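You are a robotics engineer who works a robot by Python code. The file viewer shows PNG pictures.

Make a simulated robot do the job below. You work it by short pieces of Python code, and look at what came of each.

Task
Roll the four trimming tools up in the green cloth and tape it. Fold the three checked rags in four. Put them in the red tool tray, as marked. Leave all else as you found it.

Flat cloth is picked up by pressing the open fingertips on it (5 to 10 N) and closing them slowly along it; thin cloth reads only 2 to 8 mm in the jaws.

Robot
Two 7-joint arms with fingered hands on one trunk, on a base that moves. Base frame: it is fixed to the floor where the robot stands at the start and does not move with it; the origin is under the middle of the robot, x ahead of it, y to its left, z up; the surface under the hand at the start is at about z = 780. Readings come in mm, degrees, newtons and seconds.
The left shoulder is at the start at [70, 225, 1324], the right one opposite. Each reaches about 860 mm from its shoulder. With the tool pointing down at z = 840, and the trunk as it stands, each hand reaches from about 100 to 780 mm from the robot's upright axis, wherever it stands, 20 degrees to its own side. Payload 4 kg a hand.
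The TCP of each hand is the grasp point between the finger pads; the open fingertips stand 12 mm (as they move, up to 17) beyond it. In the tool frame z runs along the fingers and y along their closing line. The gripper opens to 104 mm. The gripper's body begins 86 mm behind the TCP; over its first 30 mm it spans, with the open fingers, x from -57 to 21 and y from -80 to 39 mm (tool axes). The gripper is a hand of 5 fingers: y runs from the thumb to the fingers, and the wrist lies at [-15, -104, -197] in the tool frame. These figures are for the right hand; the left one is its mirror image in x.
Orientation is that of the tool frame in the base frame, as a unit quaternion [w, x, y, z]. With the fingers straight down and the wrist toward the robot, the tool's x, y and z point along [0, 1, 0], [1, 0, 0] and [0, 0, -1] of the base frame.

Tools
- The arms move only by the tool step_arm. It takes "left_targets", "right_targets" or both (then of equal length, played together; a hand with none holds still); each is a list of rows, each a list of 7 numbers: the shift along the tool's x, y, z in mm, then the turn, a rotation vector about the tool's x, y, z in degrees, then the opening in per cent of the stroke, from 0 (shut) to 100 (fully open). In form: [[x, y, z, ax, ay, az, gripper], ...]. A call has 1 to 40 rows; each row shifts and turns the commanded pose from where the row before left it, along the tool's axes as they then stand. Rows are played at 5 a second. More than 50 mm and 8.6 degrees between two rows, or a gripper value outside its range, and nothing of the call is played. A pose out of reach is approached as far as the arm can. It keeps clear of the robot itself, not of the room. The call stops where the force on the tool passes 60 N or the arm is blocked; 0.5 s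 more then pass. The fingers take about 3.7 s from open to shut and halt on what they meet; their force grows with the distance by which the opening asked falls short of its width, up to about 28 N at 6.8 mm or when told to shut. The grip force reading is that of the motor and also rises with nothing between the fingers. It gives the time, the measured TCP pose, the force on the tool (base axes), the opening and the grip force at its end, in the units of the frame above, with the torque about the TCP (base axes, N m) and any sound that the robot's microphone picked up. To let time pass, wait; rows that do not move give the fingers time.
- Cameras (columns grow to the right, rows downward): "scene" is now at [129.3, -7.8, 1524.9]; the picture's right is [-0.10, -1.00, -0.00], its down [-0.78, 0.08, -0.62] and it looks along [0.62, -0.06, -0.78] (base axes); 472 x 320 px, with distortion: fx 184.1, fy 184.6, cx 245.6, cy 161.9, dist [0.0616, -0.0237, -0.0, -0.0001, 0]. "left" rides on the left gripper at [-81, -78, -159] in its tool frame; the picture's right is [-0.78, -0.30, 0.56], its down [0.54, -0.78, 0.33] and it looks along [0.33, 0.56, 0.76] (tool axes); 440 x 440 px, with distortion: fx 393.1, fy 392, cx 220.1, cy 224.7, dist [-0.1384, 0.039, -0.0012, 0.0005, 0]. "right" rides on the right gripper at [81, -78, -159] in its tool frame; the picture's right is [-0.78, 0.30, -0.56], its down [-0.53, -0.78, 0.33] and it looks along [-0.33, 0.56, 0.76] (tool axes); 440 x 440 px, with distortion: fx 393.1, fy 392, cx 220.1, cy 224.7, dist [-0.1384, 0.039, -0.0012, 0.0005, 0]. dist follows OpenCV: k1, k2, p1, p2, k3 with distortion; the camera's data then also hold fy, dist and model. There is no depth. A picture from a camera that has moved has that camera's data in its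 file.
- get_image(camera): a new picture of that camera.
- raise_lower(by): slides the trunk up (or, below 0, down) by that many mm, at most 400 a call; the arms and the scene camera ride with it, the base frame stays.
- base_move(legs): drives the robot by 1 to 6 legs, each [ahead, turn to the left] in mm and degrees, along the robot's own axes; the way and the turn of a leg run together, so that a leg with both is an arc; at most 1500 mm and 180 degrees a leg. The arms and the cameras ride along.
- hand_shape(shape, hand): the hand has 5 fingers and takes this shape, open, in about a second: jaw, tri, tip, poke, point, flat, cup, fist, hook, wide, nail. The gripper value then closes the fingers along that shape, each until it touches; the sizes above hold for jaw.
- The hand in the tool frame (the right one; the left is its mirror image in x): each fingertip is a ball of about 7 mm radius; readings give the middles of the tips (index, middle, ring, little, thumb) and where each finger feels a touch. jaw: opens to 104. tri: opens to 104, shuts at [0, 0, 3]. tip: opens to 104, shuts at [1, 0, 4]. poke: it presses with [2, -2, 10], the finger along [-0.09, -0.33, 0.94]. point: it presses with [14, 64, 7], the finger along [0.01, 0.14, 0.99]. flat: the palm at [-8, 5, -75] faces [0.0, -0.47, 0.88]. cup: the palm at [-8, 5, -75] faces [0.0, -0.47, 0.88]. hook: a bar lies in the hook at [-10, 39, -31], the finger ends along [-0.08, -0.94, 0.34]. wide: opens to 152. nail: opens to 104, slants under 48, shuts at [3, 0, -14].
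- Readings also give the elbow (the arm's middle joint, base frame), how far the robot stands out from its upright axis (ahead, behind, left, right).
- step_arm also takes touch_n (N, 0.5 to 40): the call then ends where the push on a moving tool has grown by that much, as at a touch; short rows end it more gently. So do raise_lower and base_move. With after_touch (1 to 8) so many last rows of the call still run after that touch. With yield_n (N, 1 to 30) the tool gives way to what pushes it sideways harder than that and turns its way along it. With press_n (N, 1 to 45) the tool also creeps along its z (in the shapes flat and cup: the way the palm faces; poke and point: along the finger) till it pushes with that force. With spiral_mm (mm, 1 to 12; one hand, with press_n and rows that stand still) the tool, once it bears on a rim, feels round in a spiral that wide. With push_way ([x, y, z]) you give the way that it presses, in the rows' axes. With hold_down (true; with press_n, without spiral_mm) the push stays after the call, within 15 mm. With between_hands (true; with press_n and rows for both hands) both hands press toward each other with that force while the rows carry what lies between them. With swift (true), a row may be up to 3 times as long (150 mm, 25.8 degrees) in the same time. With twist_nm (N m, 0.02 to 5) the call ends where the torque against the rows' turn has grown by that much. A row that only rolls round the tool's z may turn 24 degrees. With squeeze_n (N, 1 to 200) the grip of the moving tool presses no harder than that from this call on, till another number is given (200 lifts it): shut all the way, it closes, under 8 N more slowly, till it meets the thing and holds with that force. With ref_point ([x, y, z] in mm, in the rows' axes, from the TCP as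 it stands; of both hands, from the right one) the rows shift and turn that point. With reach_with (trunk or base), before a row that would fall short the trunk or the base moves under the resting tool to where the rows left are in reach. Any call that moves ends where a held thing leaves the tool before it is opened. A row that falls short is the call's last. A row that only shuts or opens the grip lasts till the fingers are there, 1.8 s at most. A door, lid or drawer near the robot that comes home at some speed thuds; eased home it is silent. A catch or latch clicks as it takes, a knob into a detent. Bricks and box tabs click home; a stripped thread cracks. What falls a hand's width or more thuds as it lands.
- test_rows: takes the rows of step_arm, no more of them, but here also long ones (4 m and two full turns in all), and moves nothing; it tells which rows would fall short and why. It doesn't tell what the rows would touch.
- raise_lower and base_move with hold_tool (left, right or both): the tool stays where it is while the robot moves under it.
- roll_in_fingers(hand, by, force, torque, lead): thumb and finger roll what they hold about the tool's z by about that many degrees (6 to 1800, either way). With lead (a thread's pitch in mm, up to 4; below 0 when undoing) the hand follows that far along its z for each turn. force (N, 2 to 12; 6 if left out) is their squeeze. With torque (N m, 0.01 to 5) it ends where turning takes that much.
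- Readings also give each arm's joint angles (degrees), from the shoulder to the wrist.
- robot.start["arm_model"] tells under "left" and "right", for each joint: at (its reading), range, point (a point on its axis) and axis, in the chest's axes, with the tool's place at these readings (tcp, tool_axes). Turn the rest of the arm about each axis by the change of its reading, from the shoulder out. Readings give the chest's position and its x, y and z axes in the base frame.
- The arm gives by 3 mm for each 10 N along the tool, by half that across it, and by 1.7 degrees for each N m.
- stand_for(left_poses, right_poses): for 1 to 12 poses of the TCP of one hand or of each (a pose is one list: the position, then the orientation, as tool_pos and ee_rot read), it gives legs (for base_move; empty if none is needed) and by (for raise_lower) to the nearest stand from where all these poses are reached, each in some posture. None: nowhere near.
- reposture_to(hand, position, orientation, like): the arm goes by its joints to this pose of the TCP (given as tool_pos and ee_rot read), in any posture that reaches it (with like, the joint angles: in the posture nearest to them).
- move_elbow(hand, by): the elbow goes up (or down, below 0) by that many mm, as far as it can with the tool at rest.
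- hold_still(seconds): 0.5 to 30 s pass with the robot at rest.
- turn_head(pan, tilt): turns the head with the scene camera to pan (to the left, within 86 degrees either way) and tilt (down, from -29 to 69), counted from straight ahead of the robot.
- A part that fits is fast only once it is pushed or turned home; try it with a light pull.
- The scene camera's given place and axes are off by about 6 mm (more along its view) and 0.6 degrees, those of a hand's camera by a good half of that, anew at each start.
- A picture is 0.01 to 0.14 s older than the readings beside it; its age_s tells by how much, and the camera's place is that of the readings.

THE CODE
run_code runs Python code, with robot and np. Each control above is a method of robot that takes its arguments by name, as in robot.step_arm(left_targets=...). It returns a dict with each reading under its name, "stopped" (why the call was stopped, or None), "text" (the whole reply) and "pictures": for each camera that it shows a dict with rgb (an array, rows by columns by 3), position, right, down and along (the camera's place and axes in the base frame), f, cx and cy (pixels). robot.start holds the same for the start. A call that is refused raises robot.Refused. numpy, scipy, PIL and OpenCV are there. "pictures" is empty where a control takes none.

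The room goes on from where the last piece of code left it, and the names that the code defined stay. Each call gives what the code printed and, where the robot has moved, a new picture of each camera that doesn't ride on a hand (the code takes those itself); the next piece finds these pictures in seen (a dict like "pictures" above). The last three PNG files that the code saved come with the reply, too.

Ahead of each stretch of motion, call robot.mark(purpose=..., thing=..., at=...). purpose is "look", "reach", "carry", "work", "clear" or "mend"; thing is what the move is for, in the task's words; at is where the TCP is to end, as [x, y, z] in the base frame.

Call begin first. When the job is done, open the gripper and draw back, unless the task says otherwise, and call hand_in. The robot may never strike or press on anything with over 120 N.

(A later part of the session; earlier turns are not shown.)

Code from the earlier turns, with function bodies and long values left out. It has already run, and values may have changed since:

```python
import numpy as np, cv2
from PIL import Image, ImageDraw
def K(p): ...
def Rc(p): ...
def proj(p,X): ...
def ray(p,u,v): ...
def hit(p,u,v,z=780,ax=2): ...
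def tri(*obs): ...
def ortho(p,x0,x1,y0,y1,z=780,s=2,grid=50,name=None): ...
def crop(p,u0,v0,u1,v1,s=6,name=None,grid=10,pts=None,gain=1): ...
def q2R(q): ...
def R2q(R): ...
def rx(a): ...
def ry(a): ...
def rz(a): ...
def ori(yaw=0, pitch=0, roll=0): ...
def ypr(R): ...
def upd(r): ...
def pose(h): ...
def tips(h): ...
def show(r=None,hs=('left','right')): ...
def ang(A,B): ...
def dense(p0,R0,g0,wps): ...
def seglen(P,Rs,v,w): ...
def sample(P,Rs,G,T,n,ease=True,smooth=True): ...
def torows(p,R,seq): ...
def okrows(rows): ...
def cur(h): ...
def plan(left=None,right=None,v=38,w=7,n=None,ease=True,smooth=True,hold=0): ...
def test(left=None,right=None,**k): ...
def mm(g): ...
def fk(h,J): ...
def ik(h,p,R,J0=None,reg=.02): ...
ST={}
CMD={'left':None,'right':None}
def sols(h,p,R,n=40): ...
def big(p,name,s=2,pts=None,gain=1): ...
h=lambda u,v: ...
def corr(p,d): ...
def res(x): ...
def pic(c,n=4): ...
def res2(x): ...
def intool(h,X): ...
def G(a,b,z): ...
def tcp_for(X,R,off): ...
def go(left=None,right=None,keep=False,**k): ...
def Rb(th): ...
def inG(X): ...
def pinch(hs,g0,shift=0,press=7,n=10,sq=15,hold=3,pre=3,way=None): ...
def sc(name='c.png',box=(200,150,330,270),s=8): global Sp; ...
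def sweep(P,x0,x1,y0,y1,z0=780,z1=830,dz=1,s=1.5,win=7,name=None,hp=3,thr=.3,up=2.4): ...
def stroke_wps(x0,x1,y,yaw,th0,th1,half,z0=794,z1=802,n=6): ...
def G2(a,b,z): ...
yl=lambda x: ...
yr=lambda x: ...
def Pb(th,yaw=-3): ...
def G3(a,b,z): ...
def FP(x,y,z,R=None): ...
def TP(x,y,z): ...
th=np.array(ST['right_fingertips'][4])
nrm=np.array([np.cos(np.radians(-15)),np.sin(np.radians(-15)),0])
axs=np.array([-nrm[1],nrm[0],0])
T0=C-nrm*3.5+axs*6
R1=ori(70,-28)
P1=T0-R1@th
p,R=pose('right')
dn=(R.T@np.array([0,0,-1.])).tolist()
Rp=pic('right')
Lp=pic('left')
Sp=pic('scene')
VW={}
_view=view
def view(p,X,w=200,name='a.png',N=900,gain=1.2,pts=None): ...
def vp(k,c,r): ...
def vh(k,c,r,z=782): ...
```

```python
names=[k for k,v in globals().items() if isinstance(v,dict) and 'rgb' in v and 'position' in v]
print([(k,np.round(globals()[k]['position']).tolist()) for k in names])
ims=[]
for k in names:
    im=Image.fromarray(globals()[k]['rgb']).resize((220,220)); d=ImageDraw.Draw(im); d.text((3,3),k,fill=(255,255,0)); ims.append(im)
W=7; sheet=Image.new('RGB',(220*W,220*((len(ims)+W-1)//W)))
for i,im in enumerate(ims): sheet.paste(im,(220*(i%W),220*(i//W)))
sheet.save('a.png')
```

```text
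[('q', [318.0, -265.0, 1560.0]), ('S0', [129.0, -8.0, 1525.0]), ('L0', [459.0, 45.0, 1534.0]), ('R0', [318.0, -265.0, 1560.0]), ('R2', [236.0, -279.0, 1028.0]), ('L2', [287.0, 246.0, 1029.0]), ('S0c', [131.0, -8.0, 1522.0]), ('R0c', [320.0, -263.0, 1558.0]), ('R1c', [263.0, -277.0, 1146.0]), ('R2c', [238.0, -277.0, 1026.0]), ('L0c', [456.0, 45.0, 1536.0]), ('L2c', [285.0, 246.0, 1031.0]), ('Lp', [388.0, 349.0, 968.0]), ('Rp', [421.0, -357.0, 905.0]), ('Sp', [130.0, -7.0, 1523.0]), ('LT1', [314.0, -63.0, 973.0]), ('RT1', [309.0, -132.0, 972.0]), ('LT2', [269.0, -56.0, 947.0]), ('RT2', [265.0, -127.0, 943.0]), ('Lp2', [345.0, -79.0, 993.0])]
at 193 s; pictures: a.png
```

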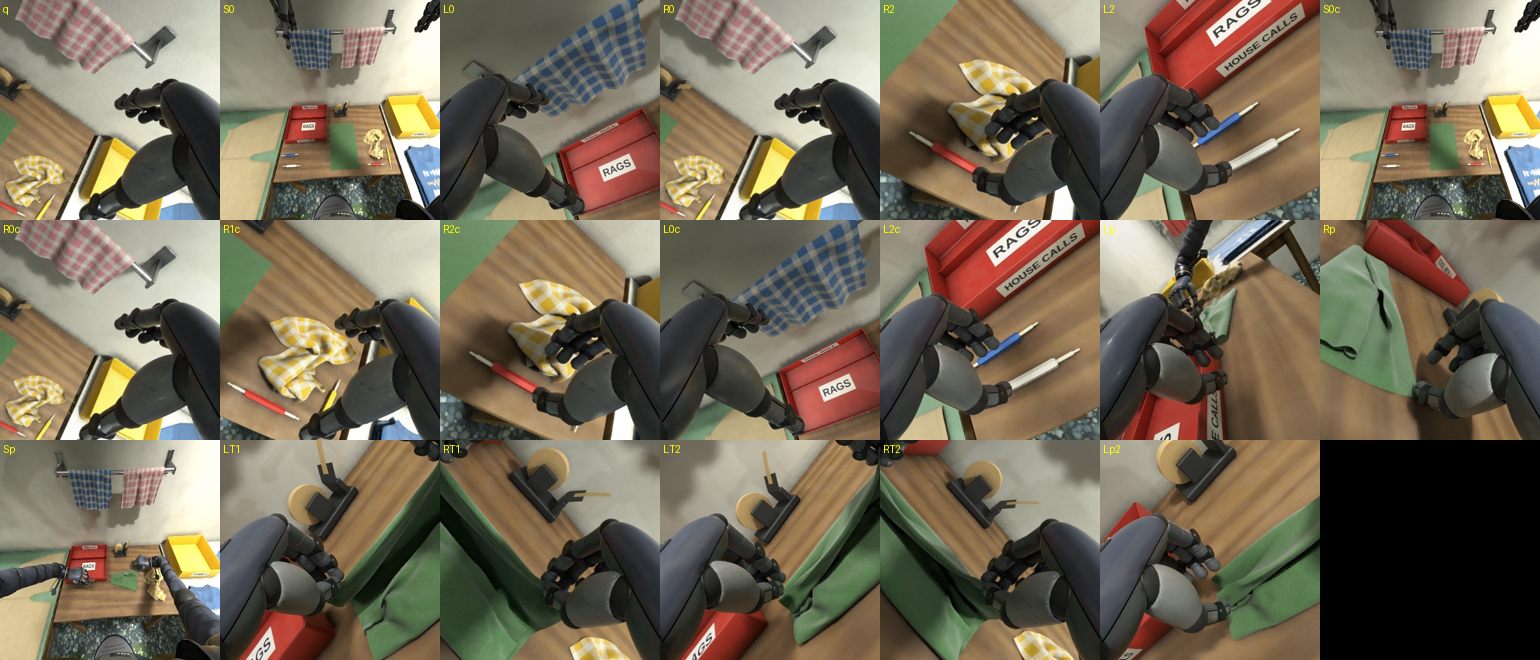

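```python
p,R=pose('right')
cth=np.array([4.0,-21.1,12.3])   # thumb contact point in the tool frame
print(p+R@cth)
K0=np.array([530,-146,781.5]); R1=ori(70,-28); P2=K0-R1@cth; print(P2)
RL=ori(-15,1.5)
wr=[(p+[-2,8,20],R1,20),(P2+[2,-6,22],R1,20),(P2+[0,0,1],R1,20)]
wl=[((440,110,885),ori(-70,-20),40),((430,20,890),ori(-40,-8),70),((425,-50,885),ori(-22,0),100)]
test(left=wl,right=wr)
test(right=[(P2+[0,0,20],R1,20),(P2,R1,20),(P2+nrm*55,R1,20)])
```

```text
[ 537.4 -264.1  780.9]
[ 538.2 -135.3  802.3]
14 rows: every row is in reach
left fingertips at the last pose, as now bent (base frame): [[434.0, -60.0, 881.0], [440.0, -45.0, 881.0], [447.0, -29.0, 885.0], [455.0, -16.0, 897.0], [413.0, -45.0, 882.0]]
right fingertips at the last pose, as now bent (base frame): [[544.0, -120.0, 805.0], [538.0, -163.0, 840.0], [551.0, -175.0, 846.0], [561.0, -183.0, 852.0], [533.0, -150.0, 789.0]]
8 rows: every row is in reach
right fingertips at the last pose, as now bent (base frame): [[597.0, -135.0, 804.0], [591.0, -177.0, 839.0], [604.0, -189.0, 845.0], [614.0, -197.0, 851.0], [587.0, -164.0, 788.0]]
at 193 s; pictures: scene
```

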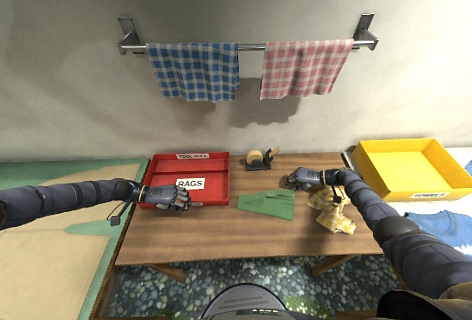

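```python
robot.mark(purpose='reach',thing='green cloth',at=P2.tolist())
wr=[(p+[-1,4,18],R1,20),(P2+[3,-10,24],R1,20),(P2+[1,-1,8],R1,20)]
r=go(left=wl,right=wr)
Rp=pic('right'); Lp=pic('left')
view(Rp,(520,-130,790),w=150,name='a.png',pts=[K0]); view(Lp,(500,-140,790),w=280,name='b.png',pts=[K0]); big(Lp,'c.png')
```

```text
t 196.4 stopped None
  left [424.2 -50.5 884.7] ypr [-22.2  -0.1  -0.1] F [0.3, 1.8, 1.3] gap 97.1 grip 0.0 J [48, 19, -91, 105, 13, -73, 72] elb [308.0, 311.0, 1112.0]
  right [ 538.9 -137.1  807.5] ypr [ 70.  -28.1  -0.1] F [-1.0, -1.6, -0.2] gap 21.5 grip 0.0 J [23, 24, -29, 57, 105, -56, -97] elb [204.0, -350.0, 1050.0]
at 198 s; pictures: scene, a.png, b.png, c.png
```

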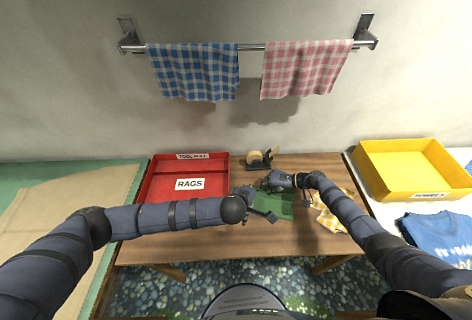

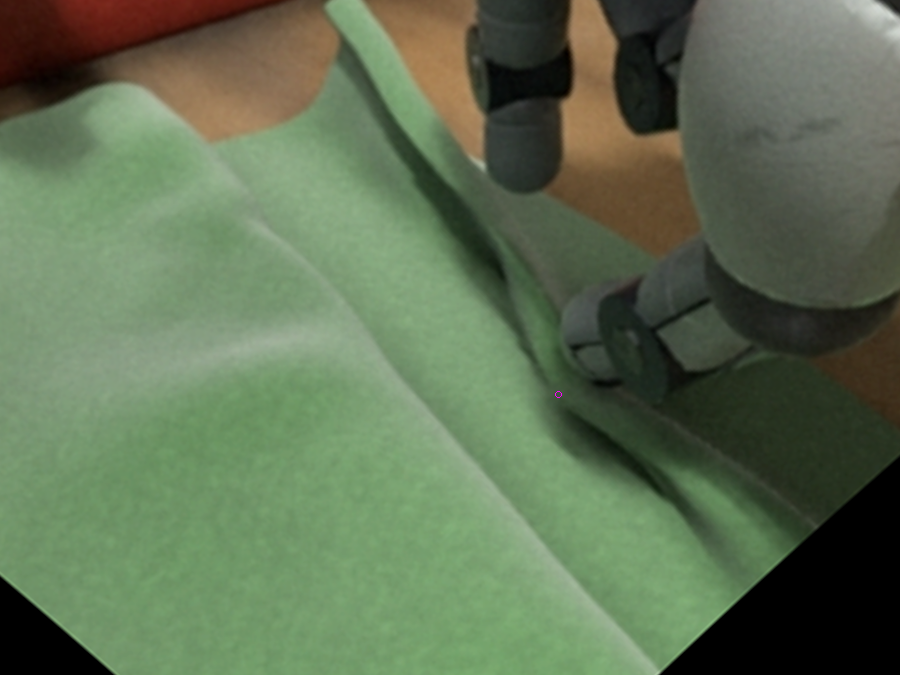

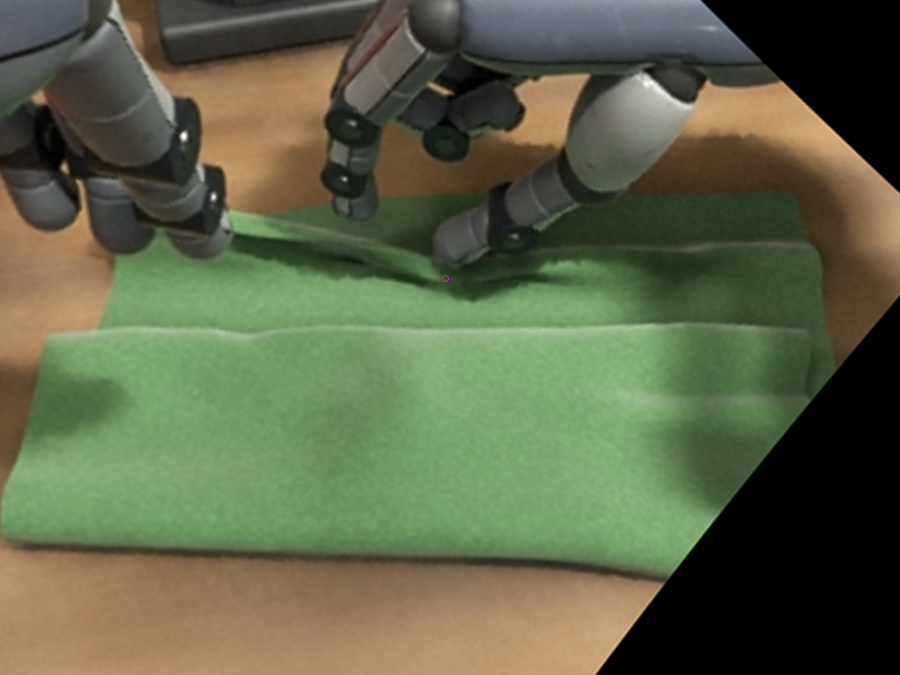

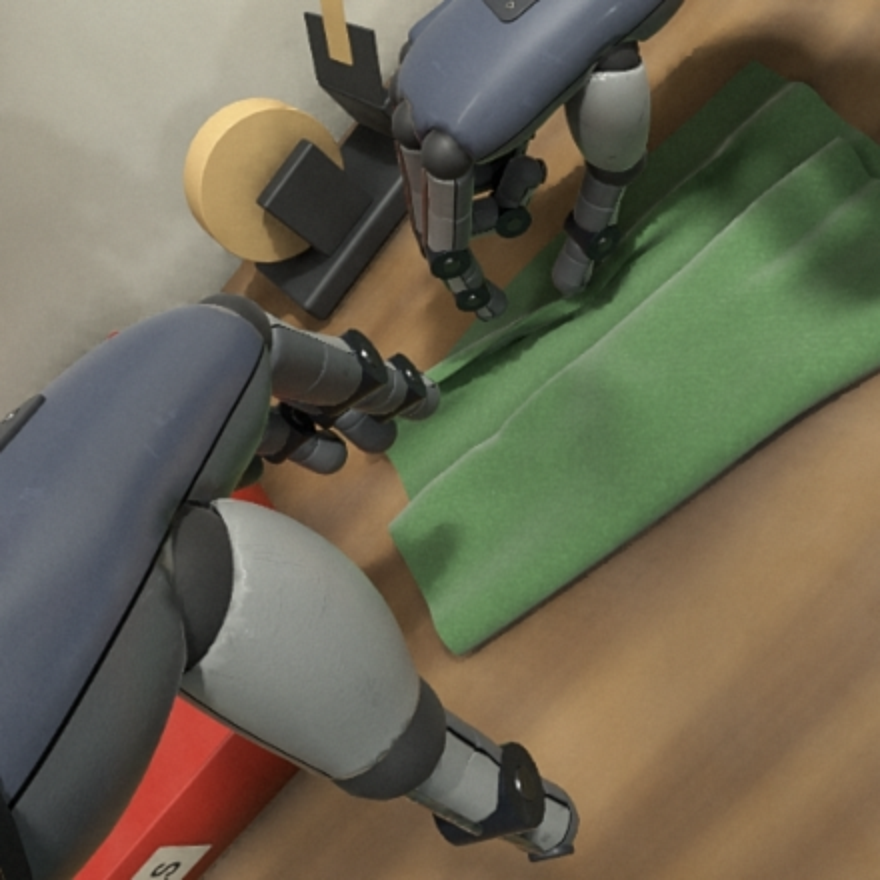

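```python
ortho(Lp,380,620,-320,20,z=783,s=3,name='a.png',grid=20)
for nm,c,r,z in[('curl L',50,335,792),('curl',250,335,792),('curl',450,328,795),('curl',650,325,790),('curl R',808,332,790),('near L',5,540,785),('near',300,552,785),('near',450,556,785),('near',660,575,785),('edge',330,200,782),('edge',420,196,782),('edge R',795,195,782),('ridge R',810,243,790),('ridge',620,247,790)]:
    print(nm,vh('b',c,r,z))
print(tips('right'))
```

```text
curl L [529.9 -20.2 792. ]
curl [514.6 -80.1 792. ]
curl [ 499.7 -140.1  795. ]
curl [ 488.9 -202.1  790. ]
curl R [ 474.1 -248.9  790. ]
near L [466.6  -4.4 785. ]
near [442.8 -83.  785. ]
near [ 431.5 -122.6  785. ]
near [ 412.  -176.3  785. ]
edge [ 574.7 -115.2  782. ]
edge [ 568.6 -146.7  782. ]
edge R [ 535.9 -276.5  782. ]
ridge R [ 507.8 -266.1  790. ]
ridge [ 521.8 -204.1  790. ]
[[ 544.6 -121.7  812.2]
 [ 538.9 -164.6  847. ]
 [ 552.2 -176.5  852.2]
 [ 561.2 -183.9  858.5]
 [ 534.3 -151.1  796.2]]
at 198 s; pictures: a.png
```

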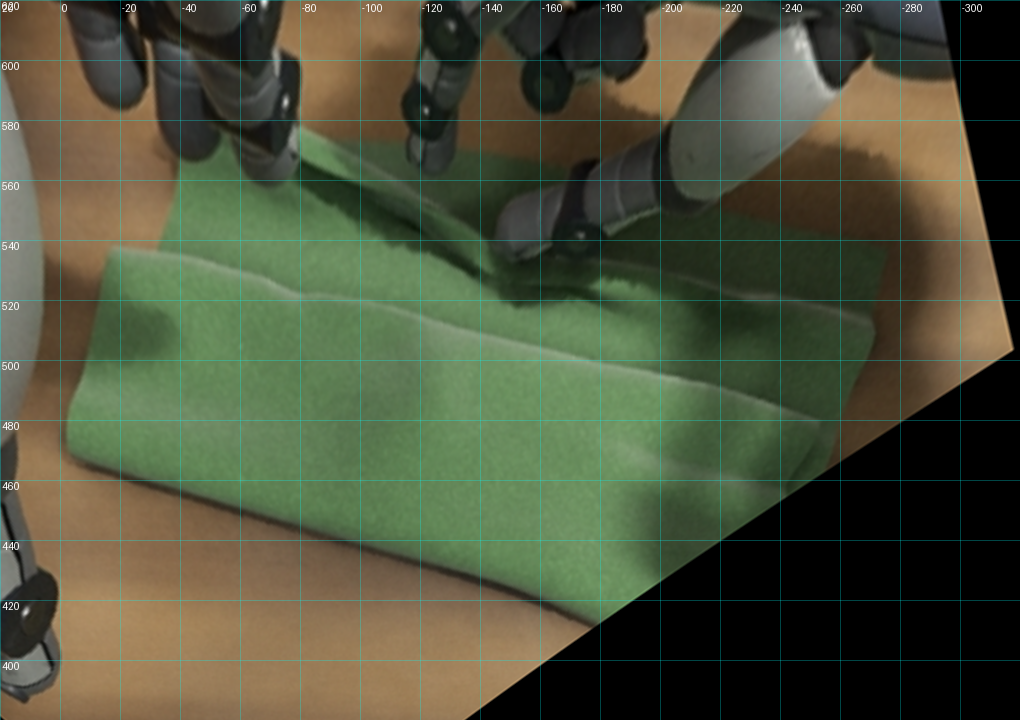

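```python
K1=np.array([559,-157,781.5]); P3=K1-R1@cth
p,R=pose('right')
RL=ori(-15,0.5); PL=np.array([450.5,-135,795.5])
robot.mark(purpose='reach',thing='green cloth',at=PL.tolist())
wr=[((p+P3)/2+[0,0,10],R1,20),(P3+[0,0,1.0],R1,20)]
wl=[((446,-120,840),RL,100),(PL+[1,0,20],RL,100)]
test(left=wl,right=wr)
r=go(left=wl,right=wr,v=25)
p,R=pose('right'); dn=(R.T@np.array([0,0,-1.])).tolist()
r=upd(robot.step_arm(right_targets=[[0,0,0,0,0,0,20]]*3,press_n=8,push_way=dn,hold_down=True)); show(r,('right',))
Rp=pic('right'); Lp=pic('left'); print(tips('left'))
view(Rp,(500,-135,790),w=170,name='a.png'); view(Lp,(480,-140,790),w=220,name='b.png')
```

```text
5 rows: every row is in reach
left fingertips at the last pose, as now bent (base frame): [[506.0, -156.0, 812.0], [511.0, -140.0, 811.0], [515.0, -125.0, 815.0], [518.0, -108.0, 834.0], [394.0, -120.0, 814.0]]
right fingertips at the last pose, as now bent (base frame): [[573.0, -131.0, 805.0], [567.0, -174.0, 840.0], [580.0, -186.0, 846.0], [590.0, -194.0, 852.0], [562.0, -162.0, 789.0]]
t 199.8 stopped None
  left [ 452.2 -134.7  815.6] ypr [-15.    0.3   0.2] F [0.6, -0.7, 1.1] gap 97.1 grip 0.0 J [44, 0, -92, 76, 9, -67, 78] elb [300.0, 202.0, 1089.0]
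  right [ 567.6 -146.5  803. ] ypr [ 70.  -27.6  -0.2] F [-1.0, -2.7, -1.2] gap 21.5 grip 0.1 J [29, 21, -28, 46, 105, -60, -102] elb [237.0, -333.0, 1061.0]
t 201.0 stopped None
  right [ 568.  -147.8  798.7] ypr [ 70.1 -27.6  -0.4] F [-2.9, -3.2, 7.0] gap 21.7 grip 0.1 J [30, 20, -28, 44, 105, -60, -103] elb [239.0, -330.0, 1061.0]
   * left_mean force: [0.74, -0.14, 1.04]
   * right_mean force: [-2.2, -2.89, 4.17]
   * right_touch: [-, -, -, -, [4.6, -17.3, 11.1]]
[[ 506.5 -155.5  811.9]
 [ 511.3 -139.1  811.2]
 [ 516.  -123.8  815.3]
 [ 517.9 -107.3  835.2]
 [ 395.1 -119.7  813.7]]
at 202 s; pictures: scene, a.png, b.png
```

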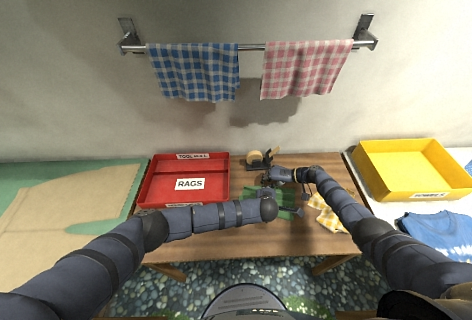

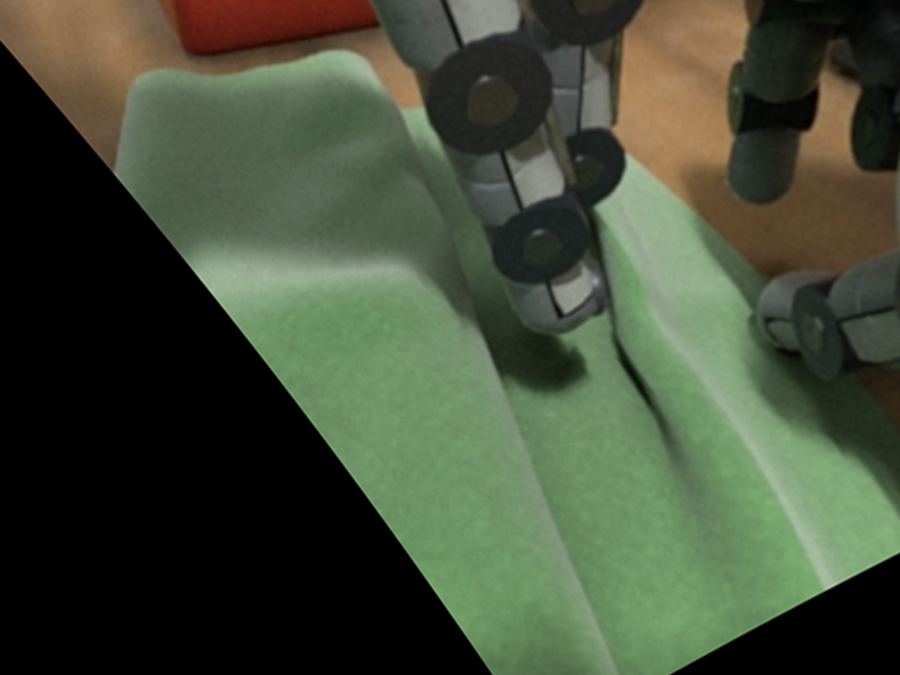

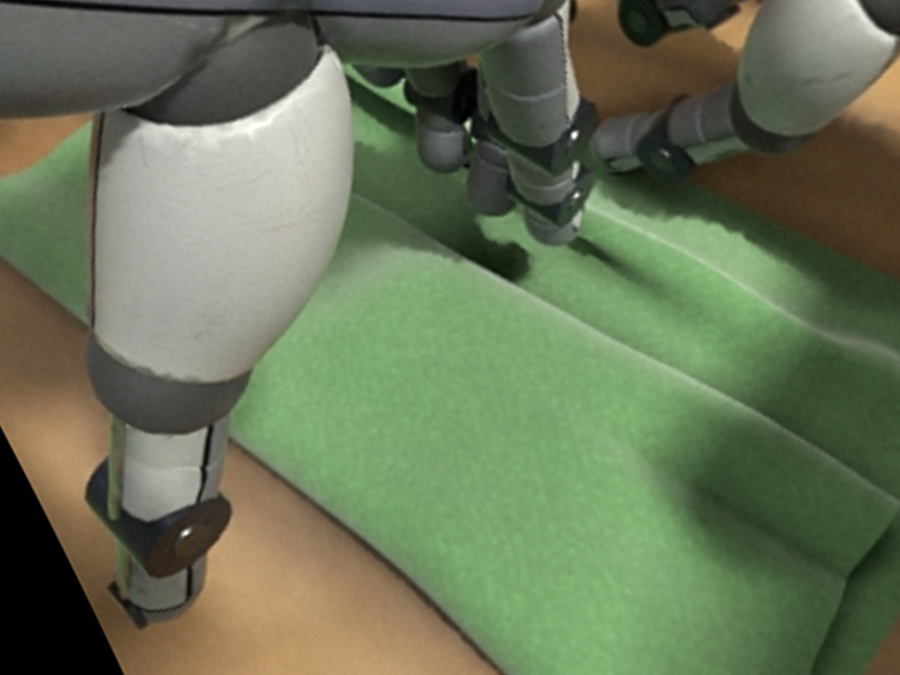

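```python
RL=ori(-15,10); mt=np.array(ST['left_fingertips'][1]); print(mt)
F0=np.array([511,-139.5,791.0]); PL=F0-RL@mt; print(PL)
robot.mark(purpose='work',thing='green cloth',at=(PL-nrm*42).tolist())
r=go(left=[(PL+[0,0,6],RL,100),(PL,RL,100),(PL-nrm*6,RL,100),(PL-nrm*28,RL,100)],v=8,w=4,ease=False)
show(r,('right',))
Rp=pic('right'); Lp=pic('left'); print(tips('left'))
view(Rp,(480,-135,790),w=170,name='a.png'); view(Lp,(470,-140,790),w=240,name='b.png')
```

```text
[11.3 58.7  4.1]
[ 452.9 -135.6  805.2]
t 204.7 stopped None
  left [ 426.7 -128.   804.7] ypr [-14.9   9.9  -0.1] F [0.3, 0.8, 1.2] gap 98.6 grip 0.1 J [44, -1, -90, 74, 18, -69, 72] elb [297.0, 199.0, 1086.0]
   * right_touch: [-, -, -, -, [3.8, -22.3, 13.5]]
t 204.7 stopped None
  right [ 568.7 -144.6  802.2] ypr [ 70.  -27.7  -0.3] F [-2.1, 0.7, 7.9] gap 20.3 grip 0.1 J [30, 20, -28, 44, 105, -60, -103] elb [239.0, -330.0, 1061.0]
   * right_touch: [-, -, -, -, [3.8, -22.3, 13.5]]
[[ 480.8 -148.8  791.8]
 [ 484.8 -131.8  790.6]
 [ 490.2 -116.7  794.4]
 [ 495.2 -100.9  814.3]
 [ 370.6 -112.9  812.5]]
at 205 s; pictures: scene, a.png, b.png
```

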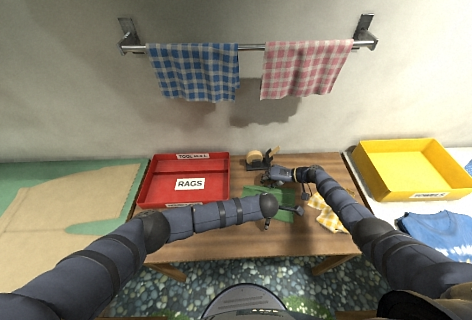

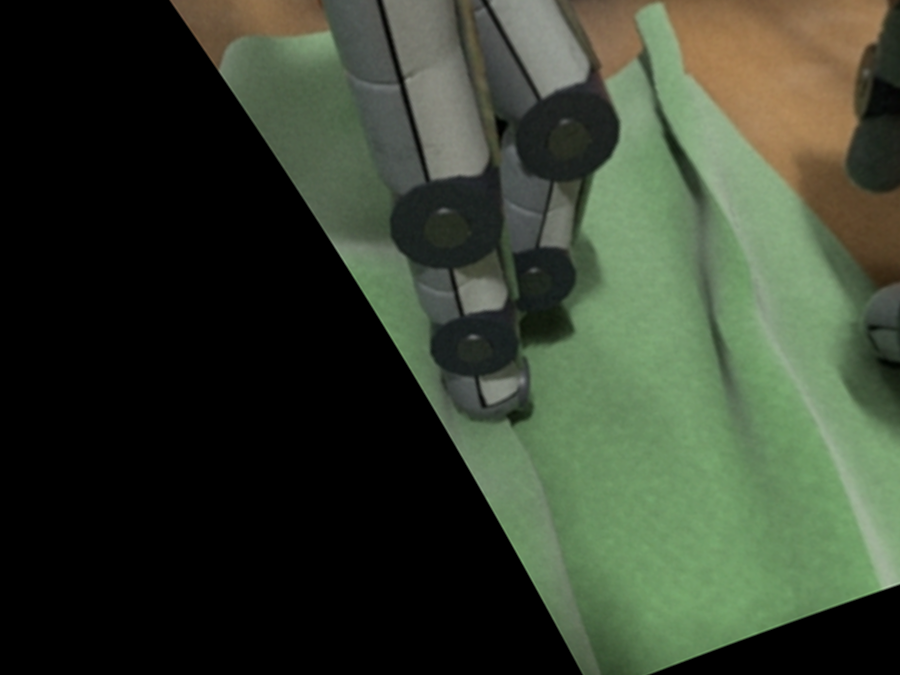

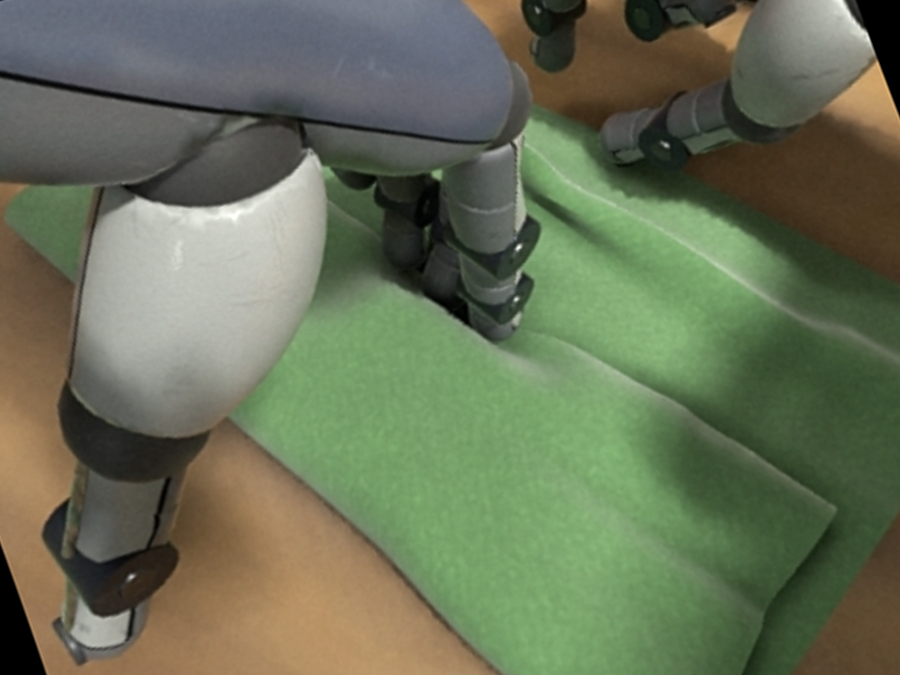

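```python
def nn(P): 
    P=np.array(P,float)-np.array([470,-130,0]); return np.array([P@nrm,P@axs]).round(1)
print('before near',nn([431.5,-122.6,0]),nn([412,-176.3,0]),nn([466.6,-4.4,0]),'curl',nn([499.7,-140.1,0]),nn([474.1,-248.9,0]))
for nm,c,r,z in[('near',236,422,785),('near',380,550,785),('near',495,668,785),('nearL',8,222,785),('curl R',834,510,790),('curl',680,405,790),('curl',560,338,790),('curl',335,205,792)]:
    X=vh('b',c,r,z); print(nm,X,nn(X))
print([nn(t) for t in tips('left')[:3]])
```

```text
before near [-39.1  -2.8] [-44.  -59.7] [-35.8 120.4] curl [31.3 -2.1] [  34.7 -113.8]
near [426.5 -99.6 785. ] [-49.9  18.1]
near [ 411.7 -148.7  785. ] [-51.5 -33.2]
near [ 398.5 -183.4  785. ] [-55.2 -70.1]
nearL [455.8  -0.3 785. ] [-47.3 121.6]
curl R [ 463.  -242.3  790. ] [  22.3 -110.3]
curl [ 475.4 -201.7  790. ] [ 23.8 -67.9]
curl [ 481.9 -166.9  790. ] [ 21.  -32.6]
curl [497.4 -90.5 792. ] [16.2 45.2]
[array([ 15.3, -15.4]), array([14.8,  2.1]), array([16. , 18.1])]
at 205 s; pictures: none, as the robot has not moved
```

```python
r=go(left=[(PL-nrm*44+[0,0,-1],RL,100)],n=3,keep=True,ease=False,hold=1)
show(r,('right',))
Rp=pic('right'); Lp=pic('left'); print([nn(t) for t in tips('left')[:3]],tips('left')[:3,2])
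view(Rp,(490,-135,790),w=170,name='a.png'); view(Lp,(460,-140,790),w=240,name='b.png'); ortho(Lp,360,600,-320,20,z=785,s=3,name='c.png',grid=20)
```

```text
t 205.7 stopped None
  left [ 411.2 -123.7  803.8] ypr [-14.9   9.9  -0.2] F [0.7, 0.2, 1.1] gap 98.6 grip 0.0 J [43, 0, -92, 78, 18, -71, 74] elb [296.0, 207.0, 1084.0]
   * right_touch: [-, -, -, -, [3.8, -22.0, 12.0]]
t 205.7 stopped None
  right [ 568.7 -144.7  801.9] ypr [ 70.  -27.7  -0.3] F [-2.3, 0.7, 7.7] gap 21.1 grip 0.1 J [29, 20, -28, 44, 105, -60, -103] elb [239.0, -330.0, 1061.0]
   * right_touch: [-, -, -, -, [3.8, -22.0, 12.0]]
[array([ -0.8, -15.3]), array([-1.3,  2.2]), array([-0.1, 18.2])] [791.  789.7 793.4]
at 206 s; pictures: scene, a.png, b.png, c.png
```

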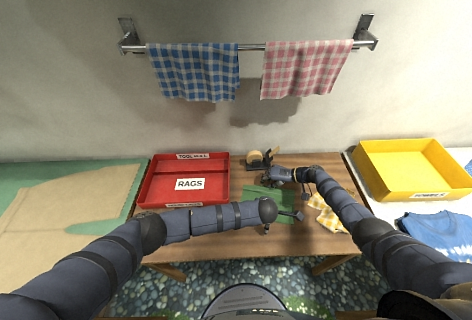

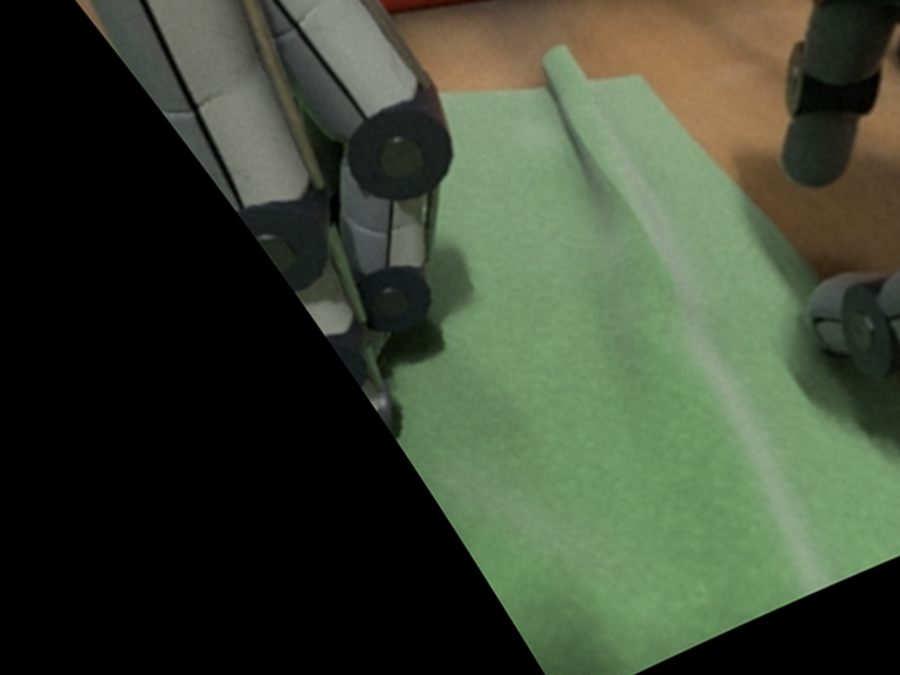

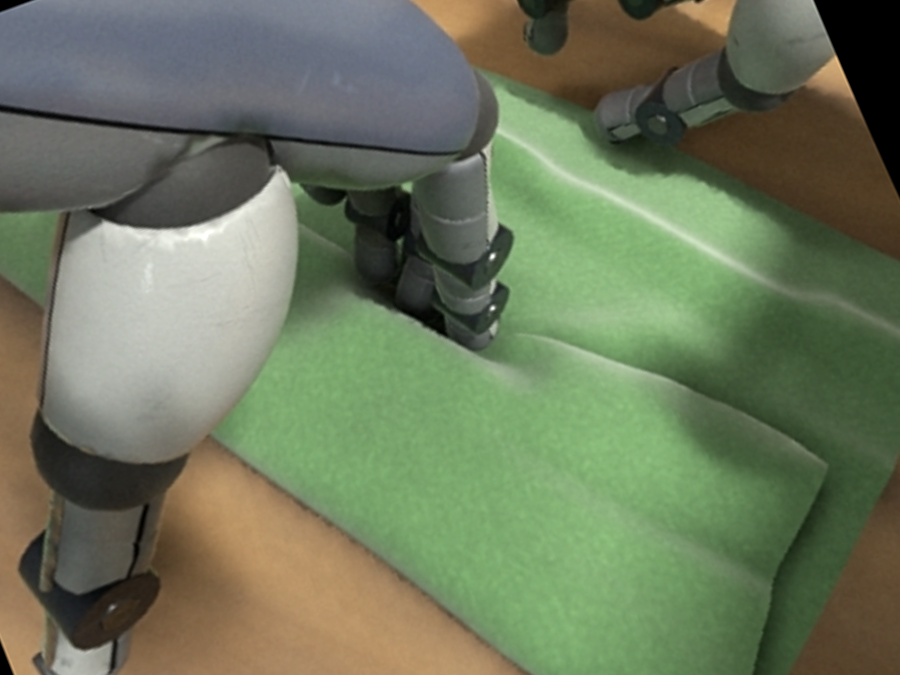

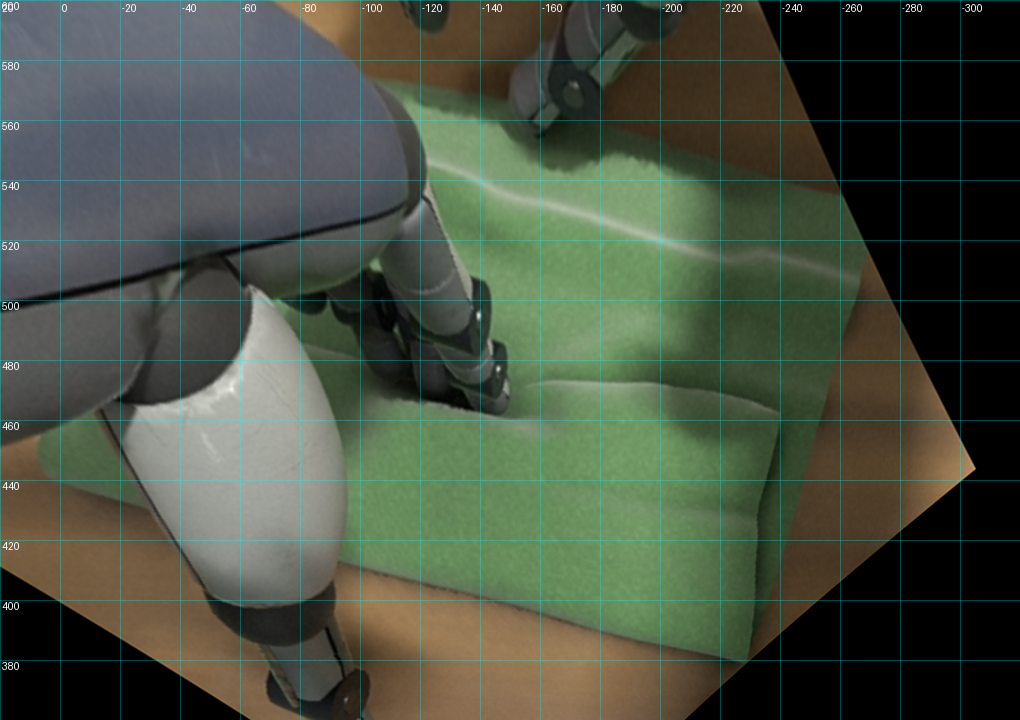

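```python
robot.mark(purpose='work',thing='green cloth',at=(PL-nrm*68).tolist())
r=go(left=[(PL-nrm*68+[0,0,-1],RL,100)],n=6,keep=True,ease=False,hold=2)
show(r,('right',))
Rp=pic('right'); Lp=pic('left'); print([nn(t) for t in tips('left')[:3]],tips('left')[:3,2])
view(Rp,(490,-135,790),w=170,name='a.png'); view(Lp,(440,-140,790),w=240,name='b.png'); ortho(Lp,340,580,-320,20,z=785,s=3,name='c.png',grid=20)
```

```text
t 207.7 stopped None
  left [ 388.5 -117.9  804.2] ypr [-14.9   9.7  -0. ] F [3.0, -0.1, 1.7] gap 98.0 grip 0.0 J [42, 2, -92, 83, 15, -73, 76] elb [288.0, 217.0, 1077.0]
   * left_mean force: [2.74, -0.36, 1.51]
   * right_mean force: [-1.65, 0.25, 7.04]
   * right_touch: [-, -, -, -, [3.2, -21.0, 12.3]]
t 207.7 stopped None
  right [ 568.4 -145.2  800.8] ypr [ 70.  -27.7  -0.3] F [-1.7, -0.2, 7.3] gap 22.8 grip 0.1 J [30, 20, -28, 44, 105, -60, -103] elb [239.0, -330.0, 1061.0]
   * left_mean force: [2.74, -0.36, 1.51]
   * right_mean force: [-1.65, 0.25, 7.04]
   * right_touch: [-, -, -, -, [3.2, -21.0, 12.3]]
[array([-24.2, -15.5]), array([-24.7,   2. ]), array([-23.5,  18. ])] [791.5 790.2 794.1]
at 208 s; pictures: scene, a.png, b.png, c.png
```

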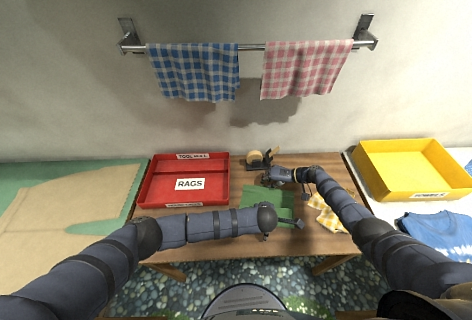

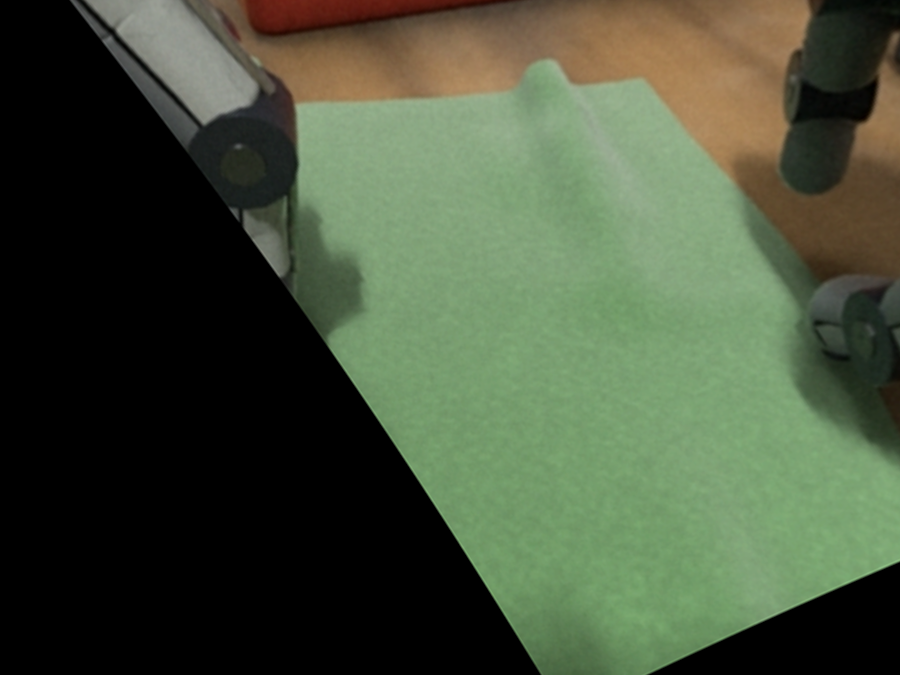

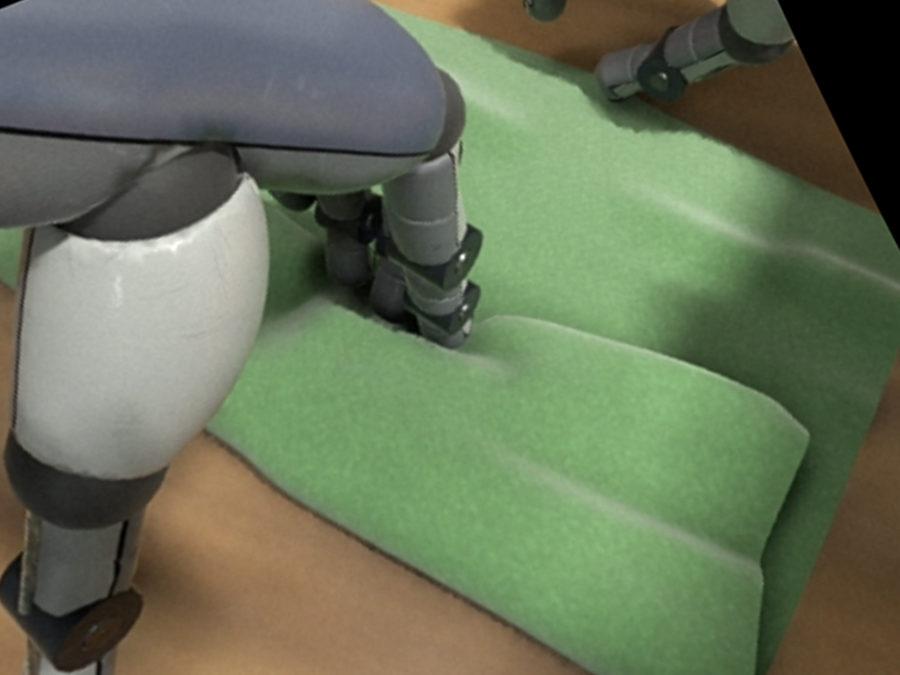

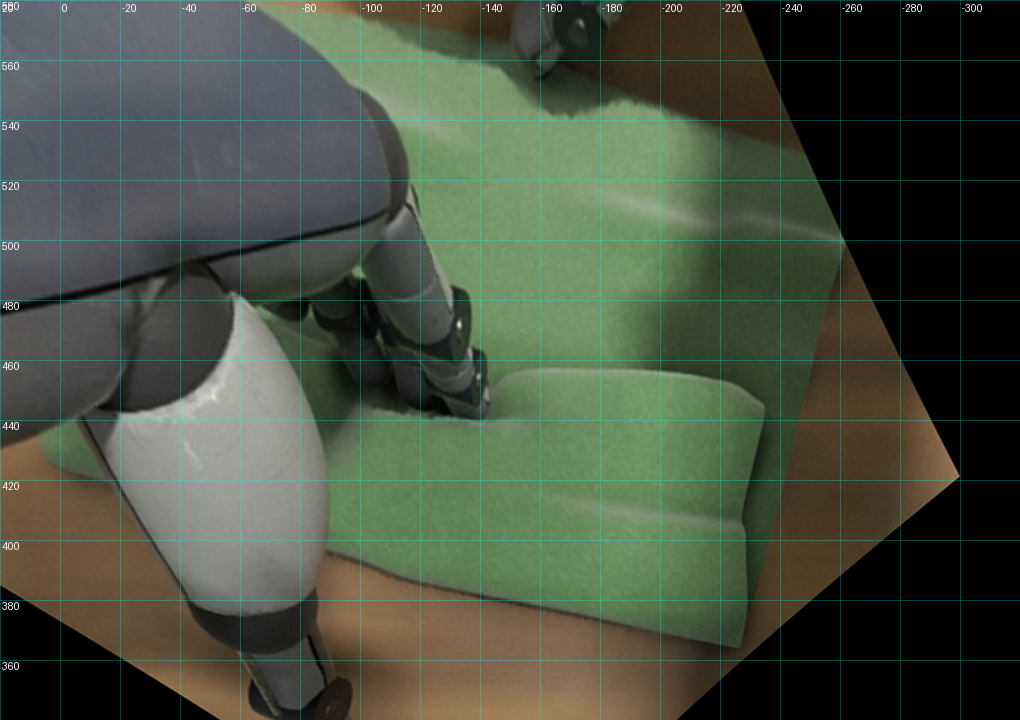

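```python
p,R=pose('right'); Lcmd=CMD['left']
P4=p-nrm*28+[0,0,2.0]
robot.mark(purpose='mend',thing='green cloth',at=P4.tolist())
r=go(right=[(p+[-3,1,8],R1,20),(P4+[2,0,6],R1,20),(P4,R1,20)],n=4,ease=False)
r=upd(robot.step_arm(right_targets=[[0,0,0,0,0,0,20]]*3,press_n=10,push_way=dn,hold_down=True)); show(r)
Lp=pic('left'); ortho(Lp,340,580,-320,20,z=785,s=3,name='a.png',grid=20)
pl,Rl=pose('left')
robot.mark(purpose='work',thing='green cloth',at=(pl-nrm*20).tolist())
r=go(left=[(pl-nrm*20+[0,0,-.5],RL,100)],n=6,ease=False,hold=2)
show(r,('right',))
Rp=pic('right'); Lp=pic('left'); print([nn(t) for t in tips('left')[:3]],tips('left')[:3,2])
view(Lp,(420,-130,790),w=220,name='b.png'); ortho(Lp,340,580,-320,20,z=785,s=3,name='c.png',grid=20)
```

```text
t 209.1 stopped None
  right [ 541.7 -140.   800.9] ypr [ 70.4 -28.   -0.3] F [-1.2, -2.9, 4.0] gap 21.9 grip 0.0 J [24, 23, -28, 54, 104, -58, -99] elb [209.0, -343.0, 1049.0]
   * right_touch: [-, -, -, -, [2.6, -21.2, 12.2]]
t 210.3 stopped None
  left [ 387.9 -118.4  803.6] ypr [-14.9   9.9  -0.1] F [1.8, 0.5, 0.4] gap 94.4 grip 0.0 J [42, 2, -92, 82, 16, -73, 76] elb [288.0, 217.0, 1077.0]
  right [ 542.3 -140.9  799.8] ypr [ 70.4 -28.   -0.3] F [-2.2, -5.1, 9.4] gap 21.3 grip 0.0 J [24, 22, -27, 53, 105, -58, -100] elb [211.0, -342.0, 1050.0]
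   * left_mean force: [1.96, 0.51, 0.55]
   * right_mean force: [-2.17, -4.63, 7.55]
   * right_touch: [-, -, -, -, [3.3, -19.7, 11.5]]
t 213.1 stopped None
  left [ 368.4 -113.2  803. ] ypr [-14.9   9.9  -0.1] F [-0.1, 1.3, 1.0] gap 95.0 grip 0.0 J [40, 3, -93, 86, 14, -75, 78] elb [281.0, 224.0, 1071.0]
   * left_mean force: [-0.14, 0.16, 1.02]
   * right_mean force: [-2.91, -2.08, 10.54]
   * right_touch: [-, -, -, -, [3.1, -19.9, 11.9]]
t 213.1 stopped None
  right [ 542.5 -138.9  801.5] ypr [ 70.3 -28.1  -0.2] F [-3.0, -2.0, 10.7] gap 21.5 grip 0.0 J [24, 22, -27, 53, 104, -58, -100] elb [211.0, -342.0, 1050.0]
   * left_mean force: [-0.14, 0.16, 1.02]
   * right_mean force: [-2.91, -2.08, 10.54]
   * right_touch: [-, -, -, -, [3.1, -19.9, 11.9]]
[array([-44.4, -16.3]), array([-44.7,   0.8]), array([-44.1,  17.3])] [790.8 790.  792.7]
at 214 s; pictures: scene, a.png, b.png, c.png
```

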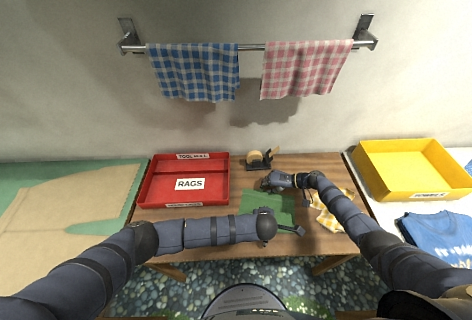

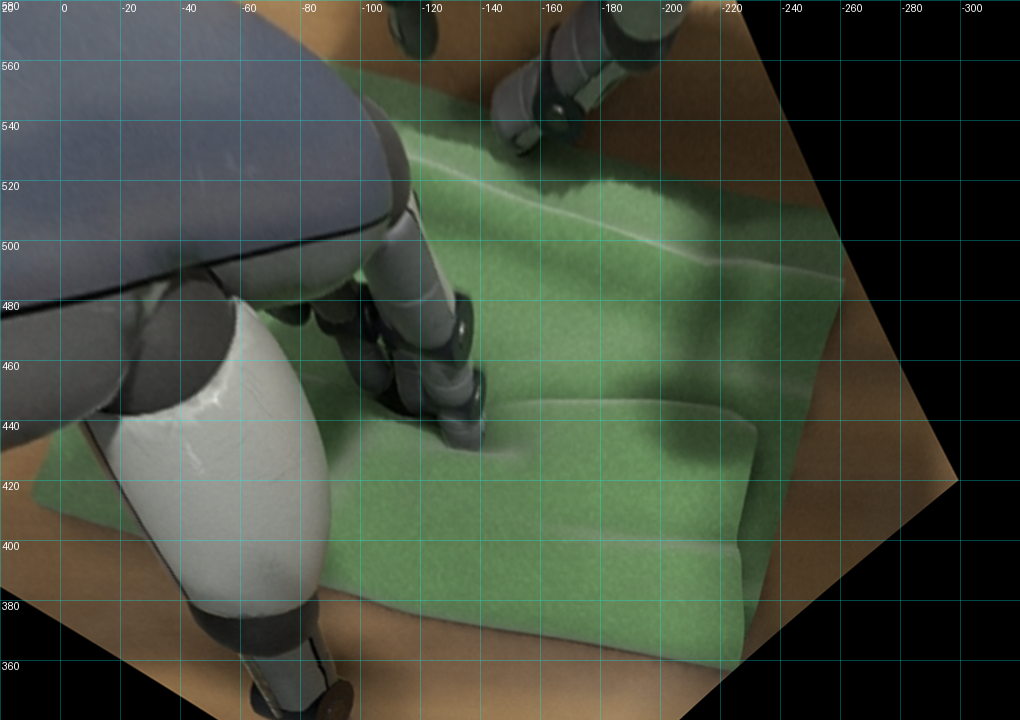

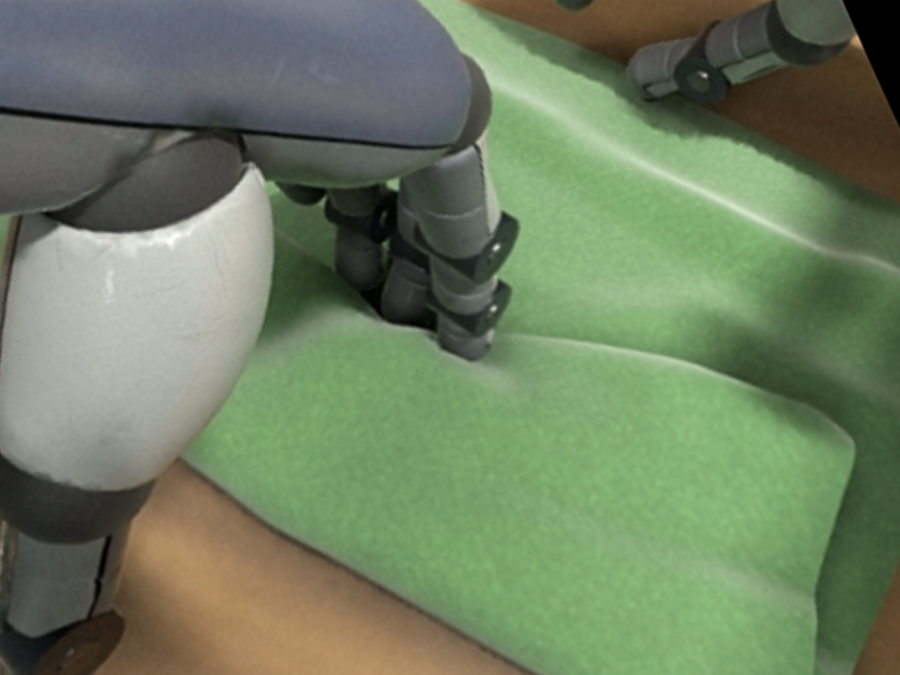

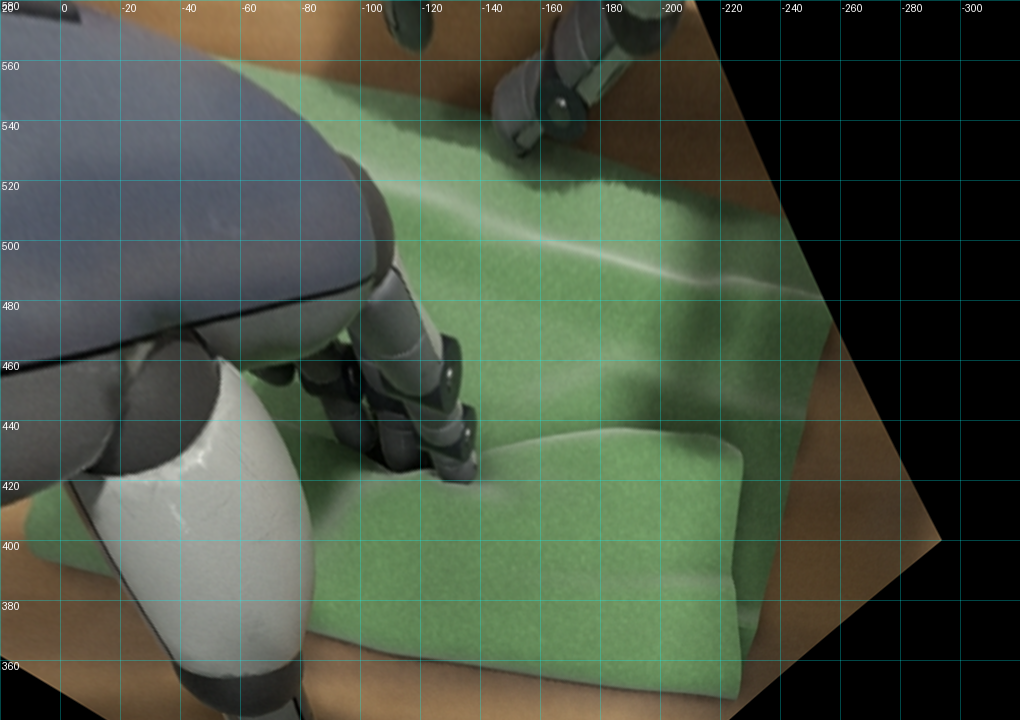

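```python
robot.mark(purpose='work',thing='green cloth',at=(pl-nrm*38).tolist())
r=go(left=[(pl-nrm*38+[0,0,-.5],RL,100)],n=6,ease=False,hold=2,keep=True)
show(r,('right',))
Rp=pic('right'); Lp=pic('left'); print([nn(t) for t in tips('left')[:3]],tips('left')[:3,2])
view(Lp,(400,-130,790),w=200,name='b.png'); ortho(Lp,320,560,-320,20,z=785,s=3,name='c.png',grid=20); big(Rp,'a.png')
```

```text
t 216.5 stopped None
  left [ 351.4 -108.1  804.8] ypr [-14.9   9.6  -0.2] F [3.4, -0.5, 2.3] gap 96.0 grip 0.1 J [39, 5, -94, 90, 11, -77, 80] elb [275.0, 231.0, 1066.0]
   * left_mean force: [3.3, -0.35, 2.38]
   * left_touch: [[-7.2, 50.9, 5.4], -, -, -, -]
   * right_mean force: [-3.07, -2.82, 10.01]
   * right_touch: [-, -, -, -, [3.7, -21.1, 12.5]]
t 216.5 stopped None
  right [ 542.2 -139.4  801.1] ypr [ 70.4 -28.1  -0.3] F [-3.0, -2.8, 10.4] gap 21.3 grip 0.0 J [24, 22, -27, 53, 104, -58, -100] elb [211.0, -342.0, 1050.0]
   * left_mean force: [3.3, -0.35, 2.38]
   * left_touch: [[-7.2, 50.9, 5.4], -, -, -, -]
   * right_mean force: [-3.07, -2.82, 10.01]
   * right_touch: [-, -, -, -, [3.7, -21.1, 12.5]]
[array([-65.1, -15.1]), array([-62.8,   0.7]), array([-61.8,  17.8])] [792.4 791.2 794.8]
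at 218 s; pictures: scene, b.png, c.png, a.png
```

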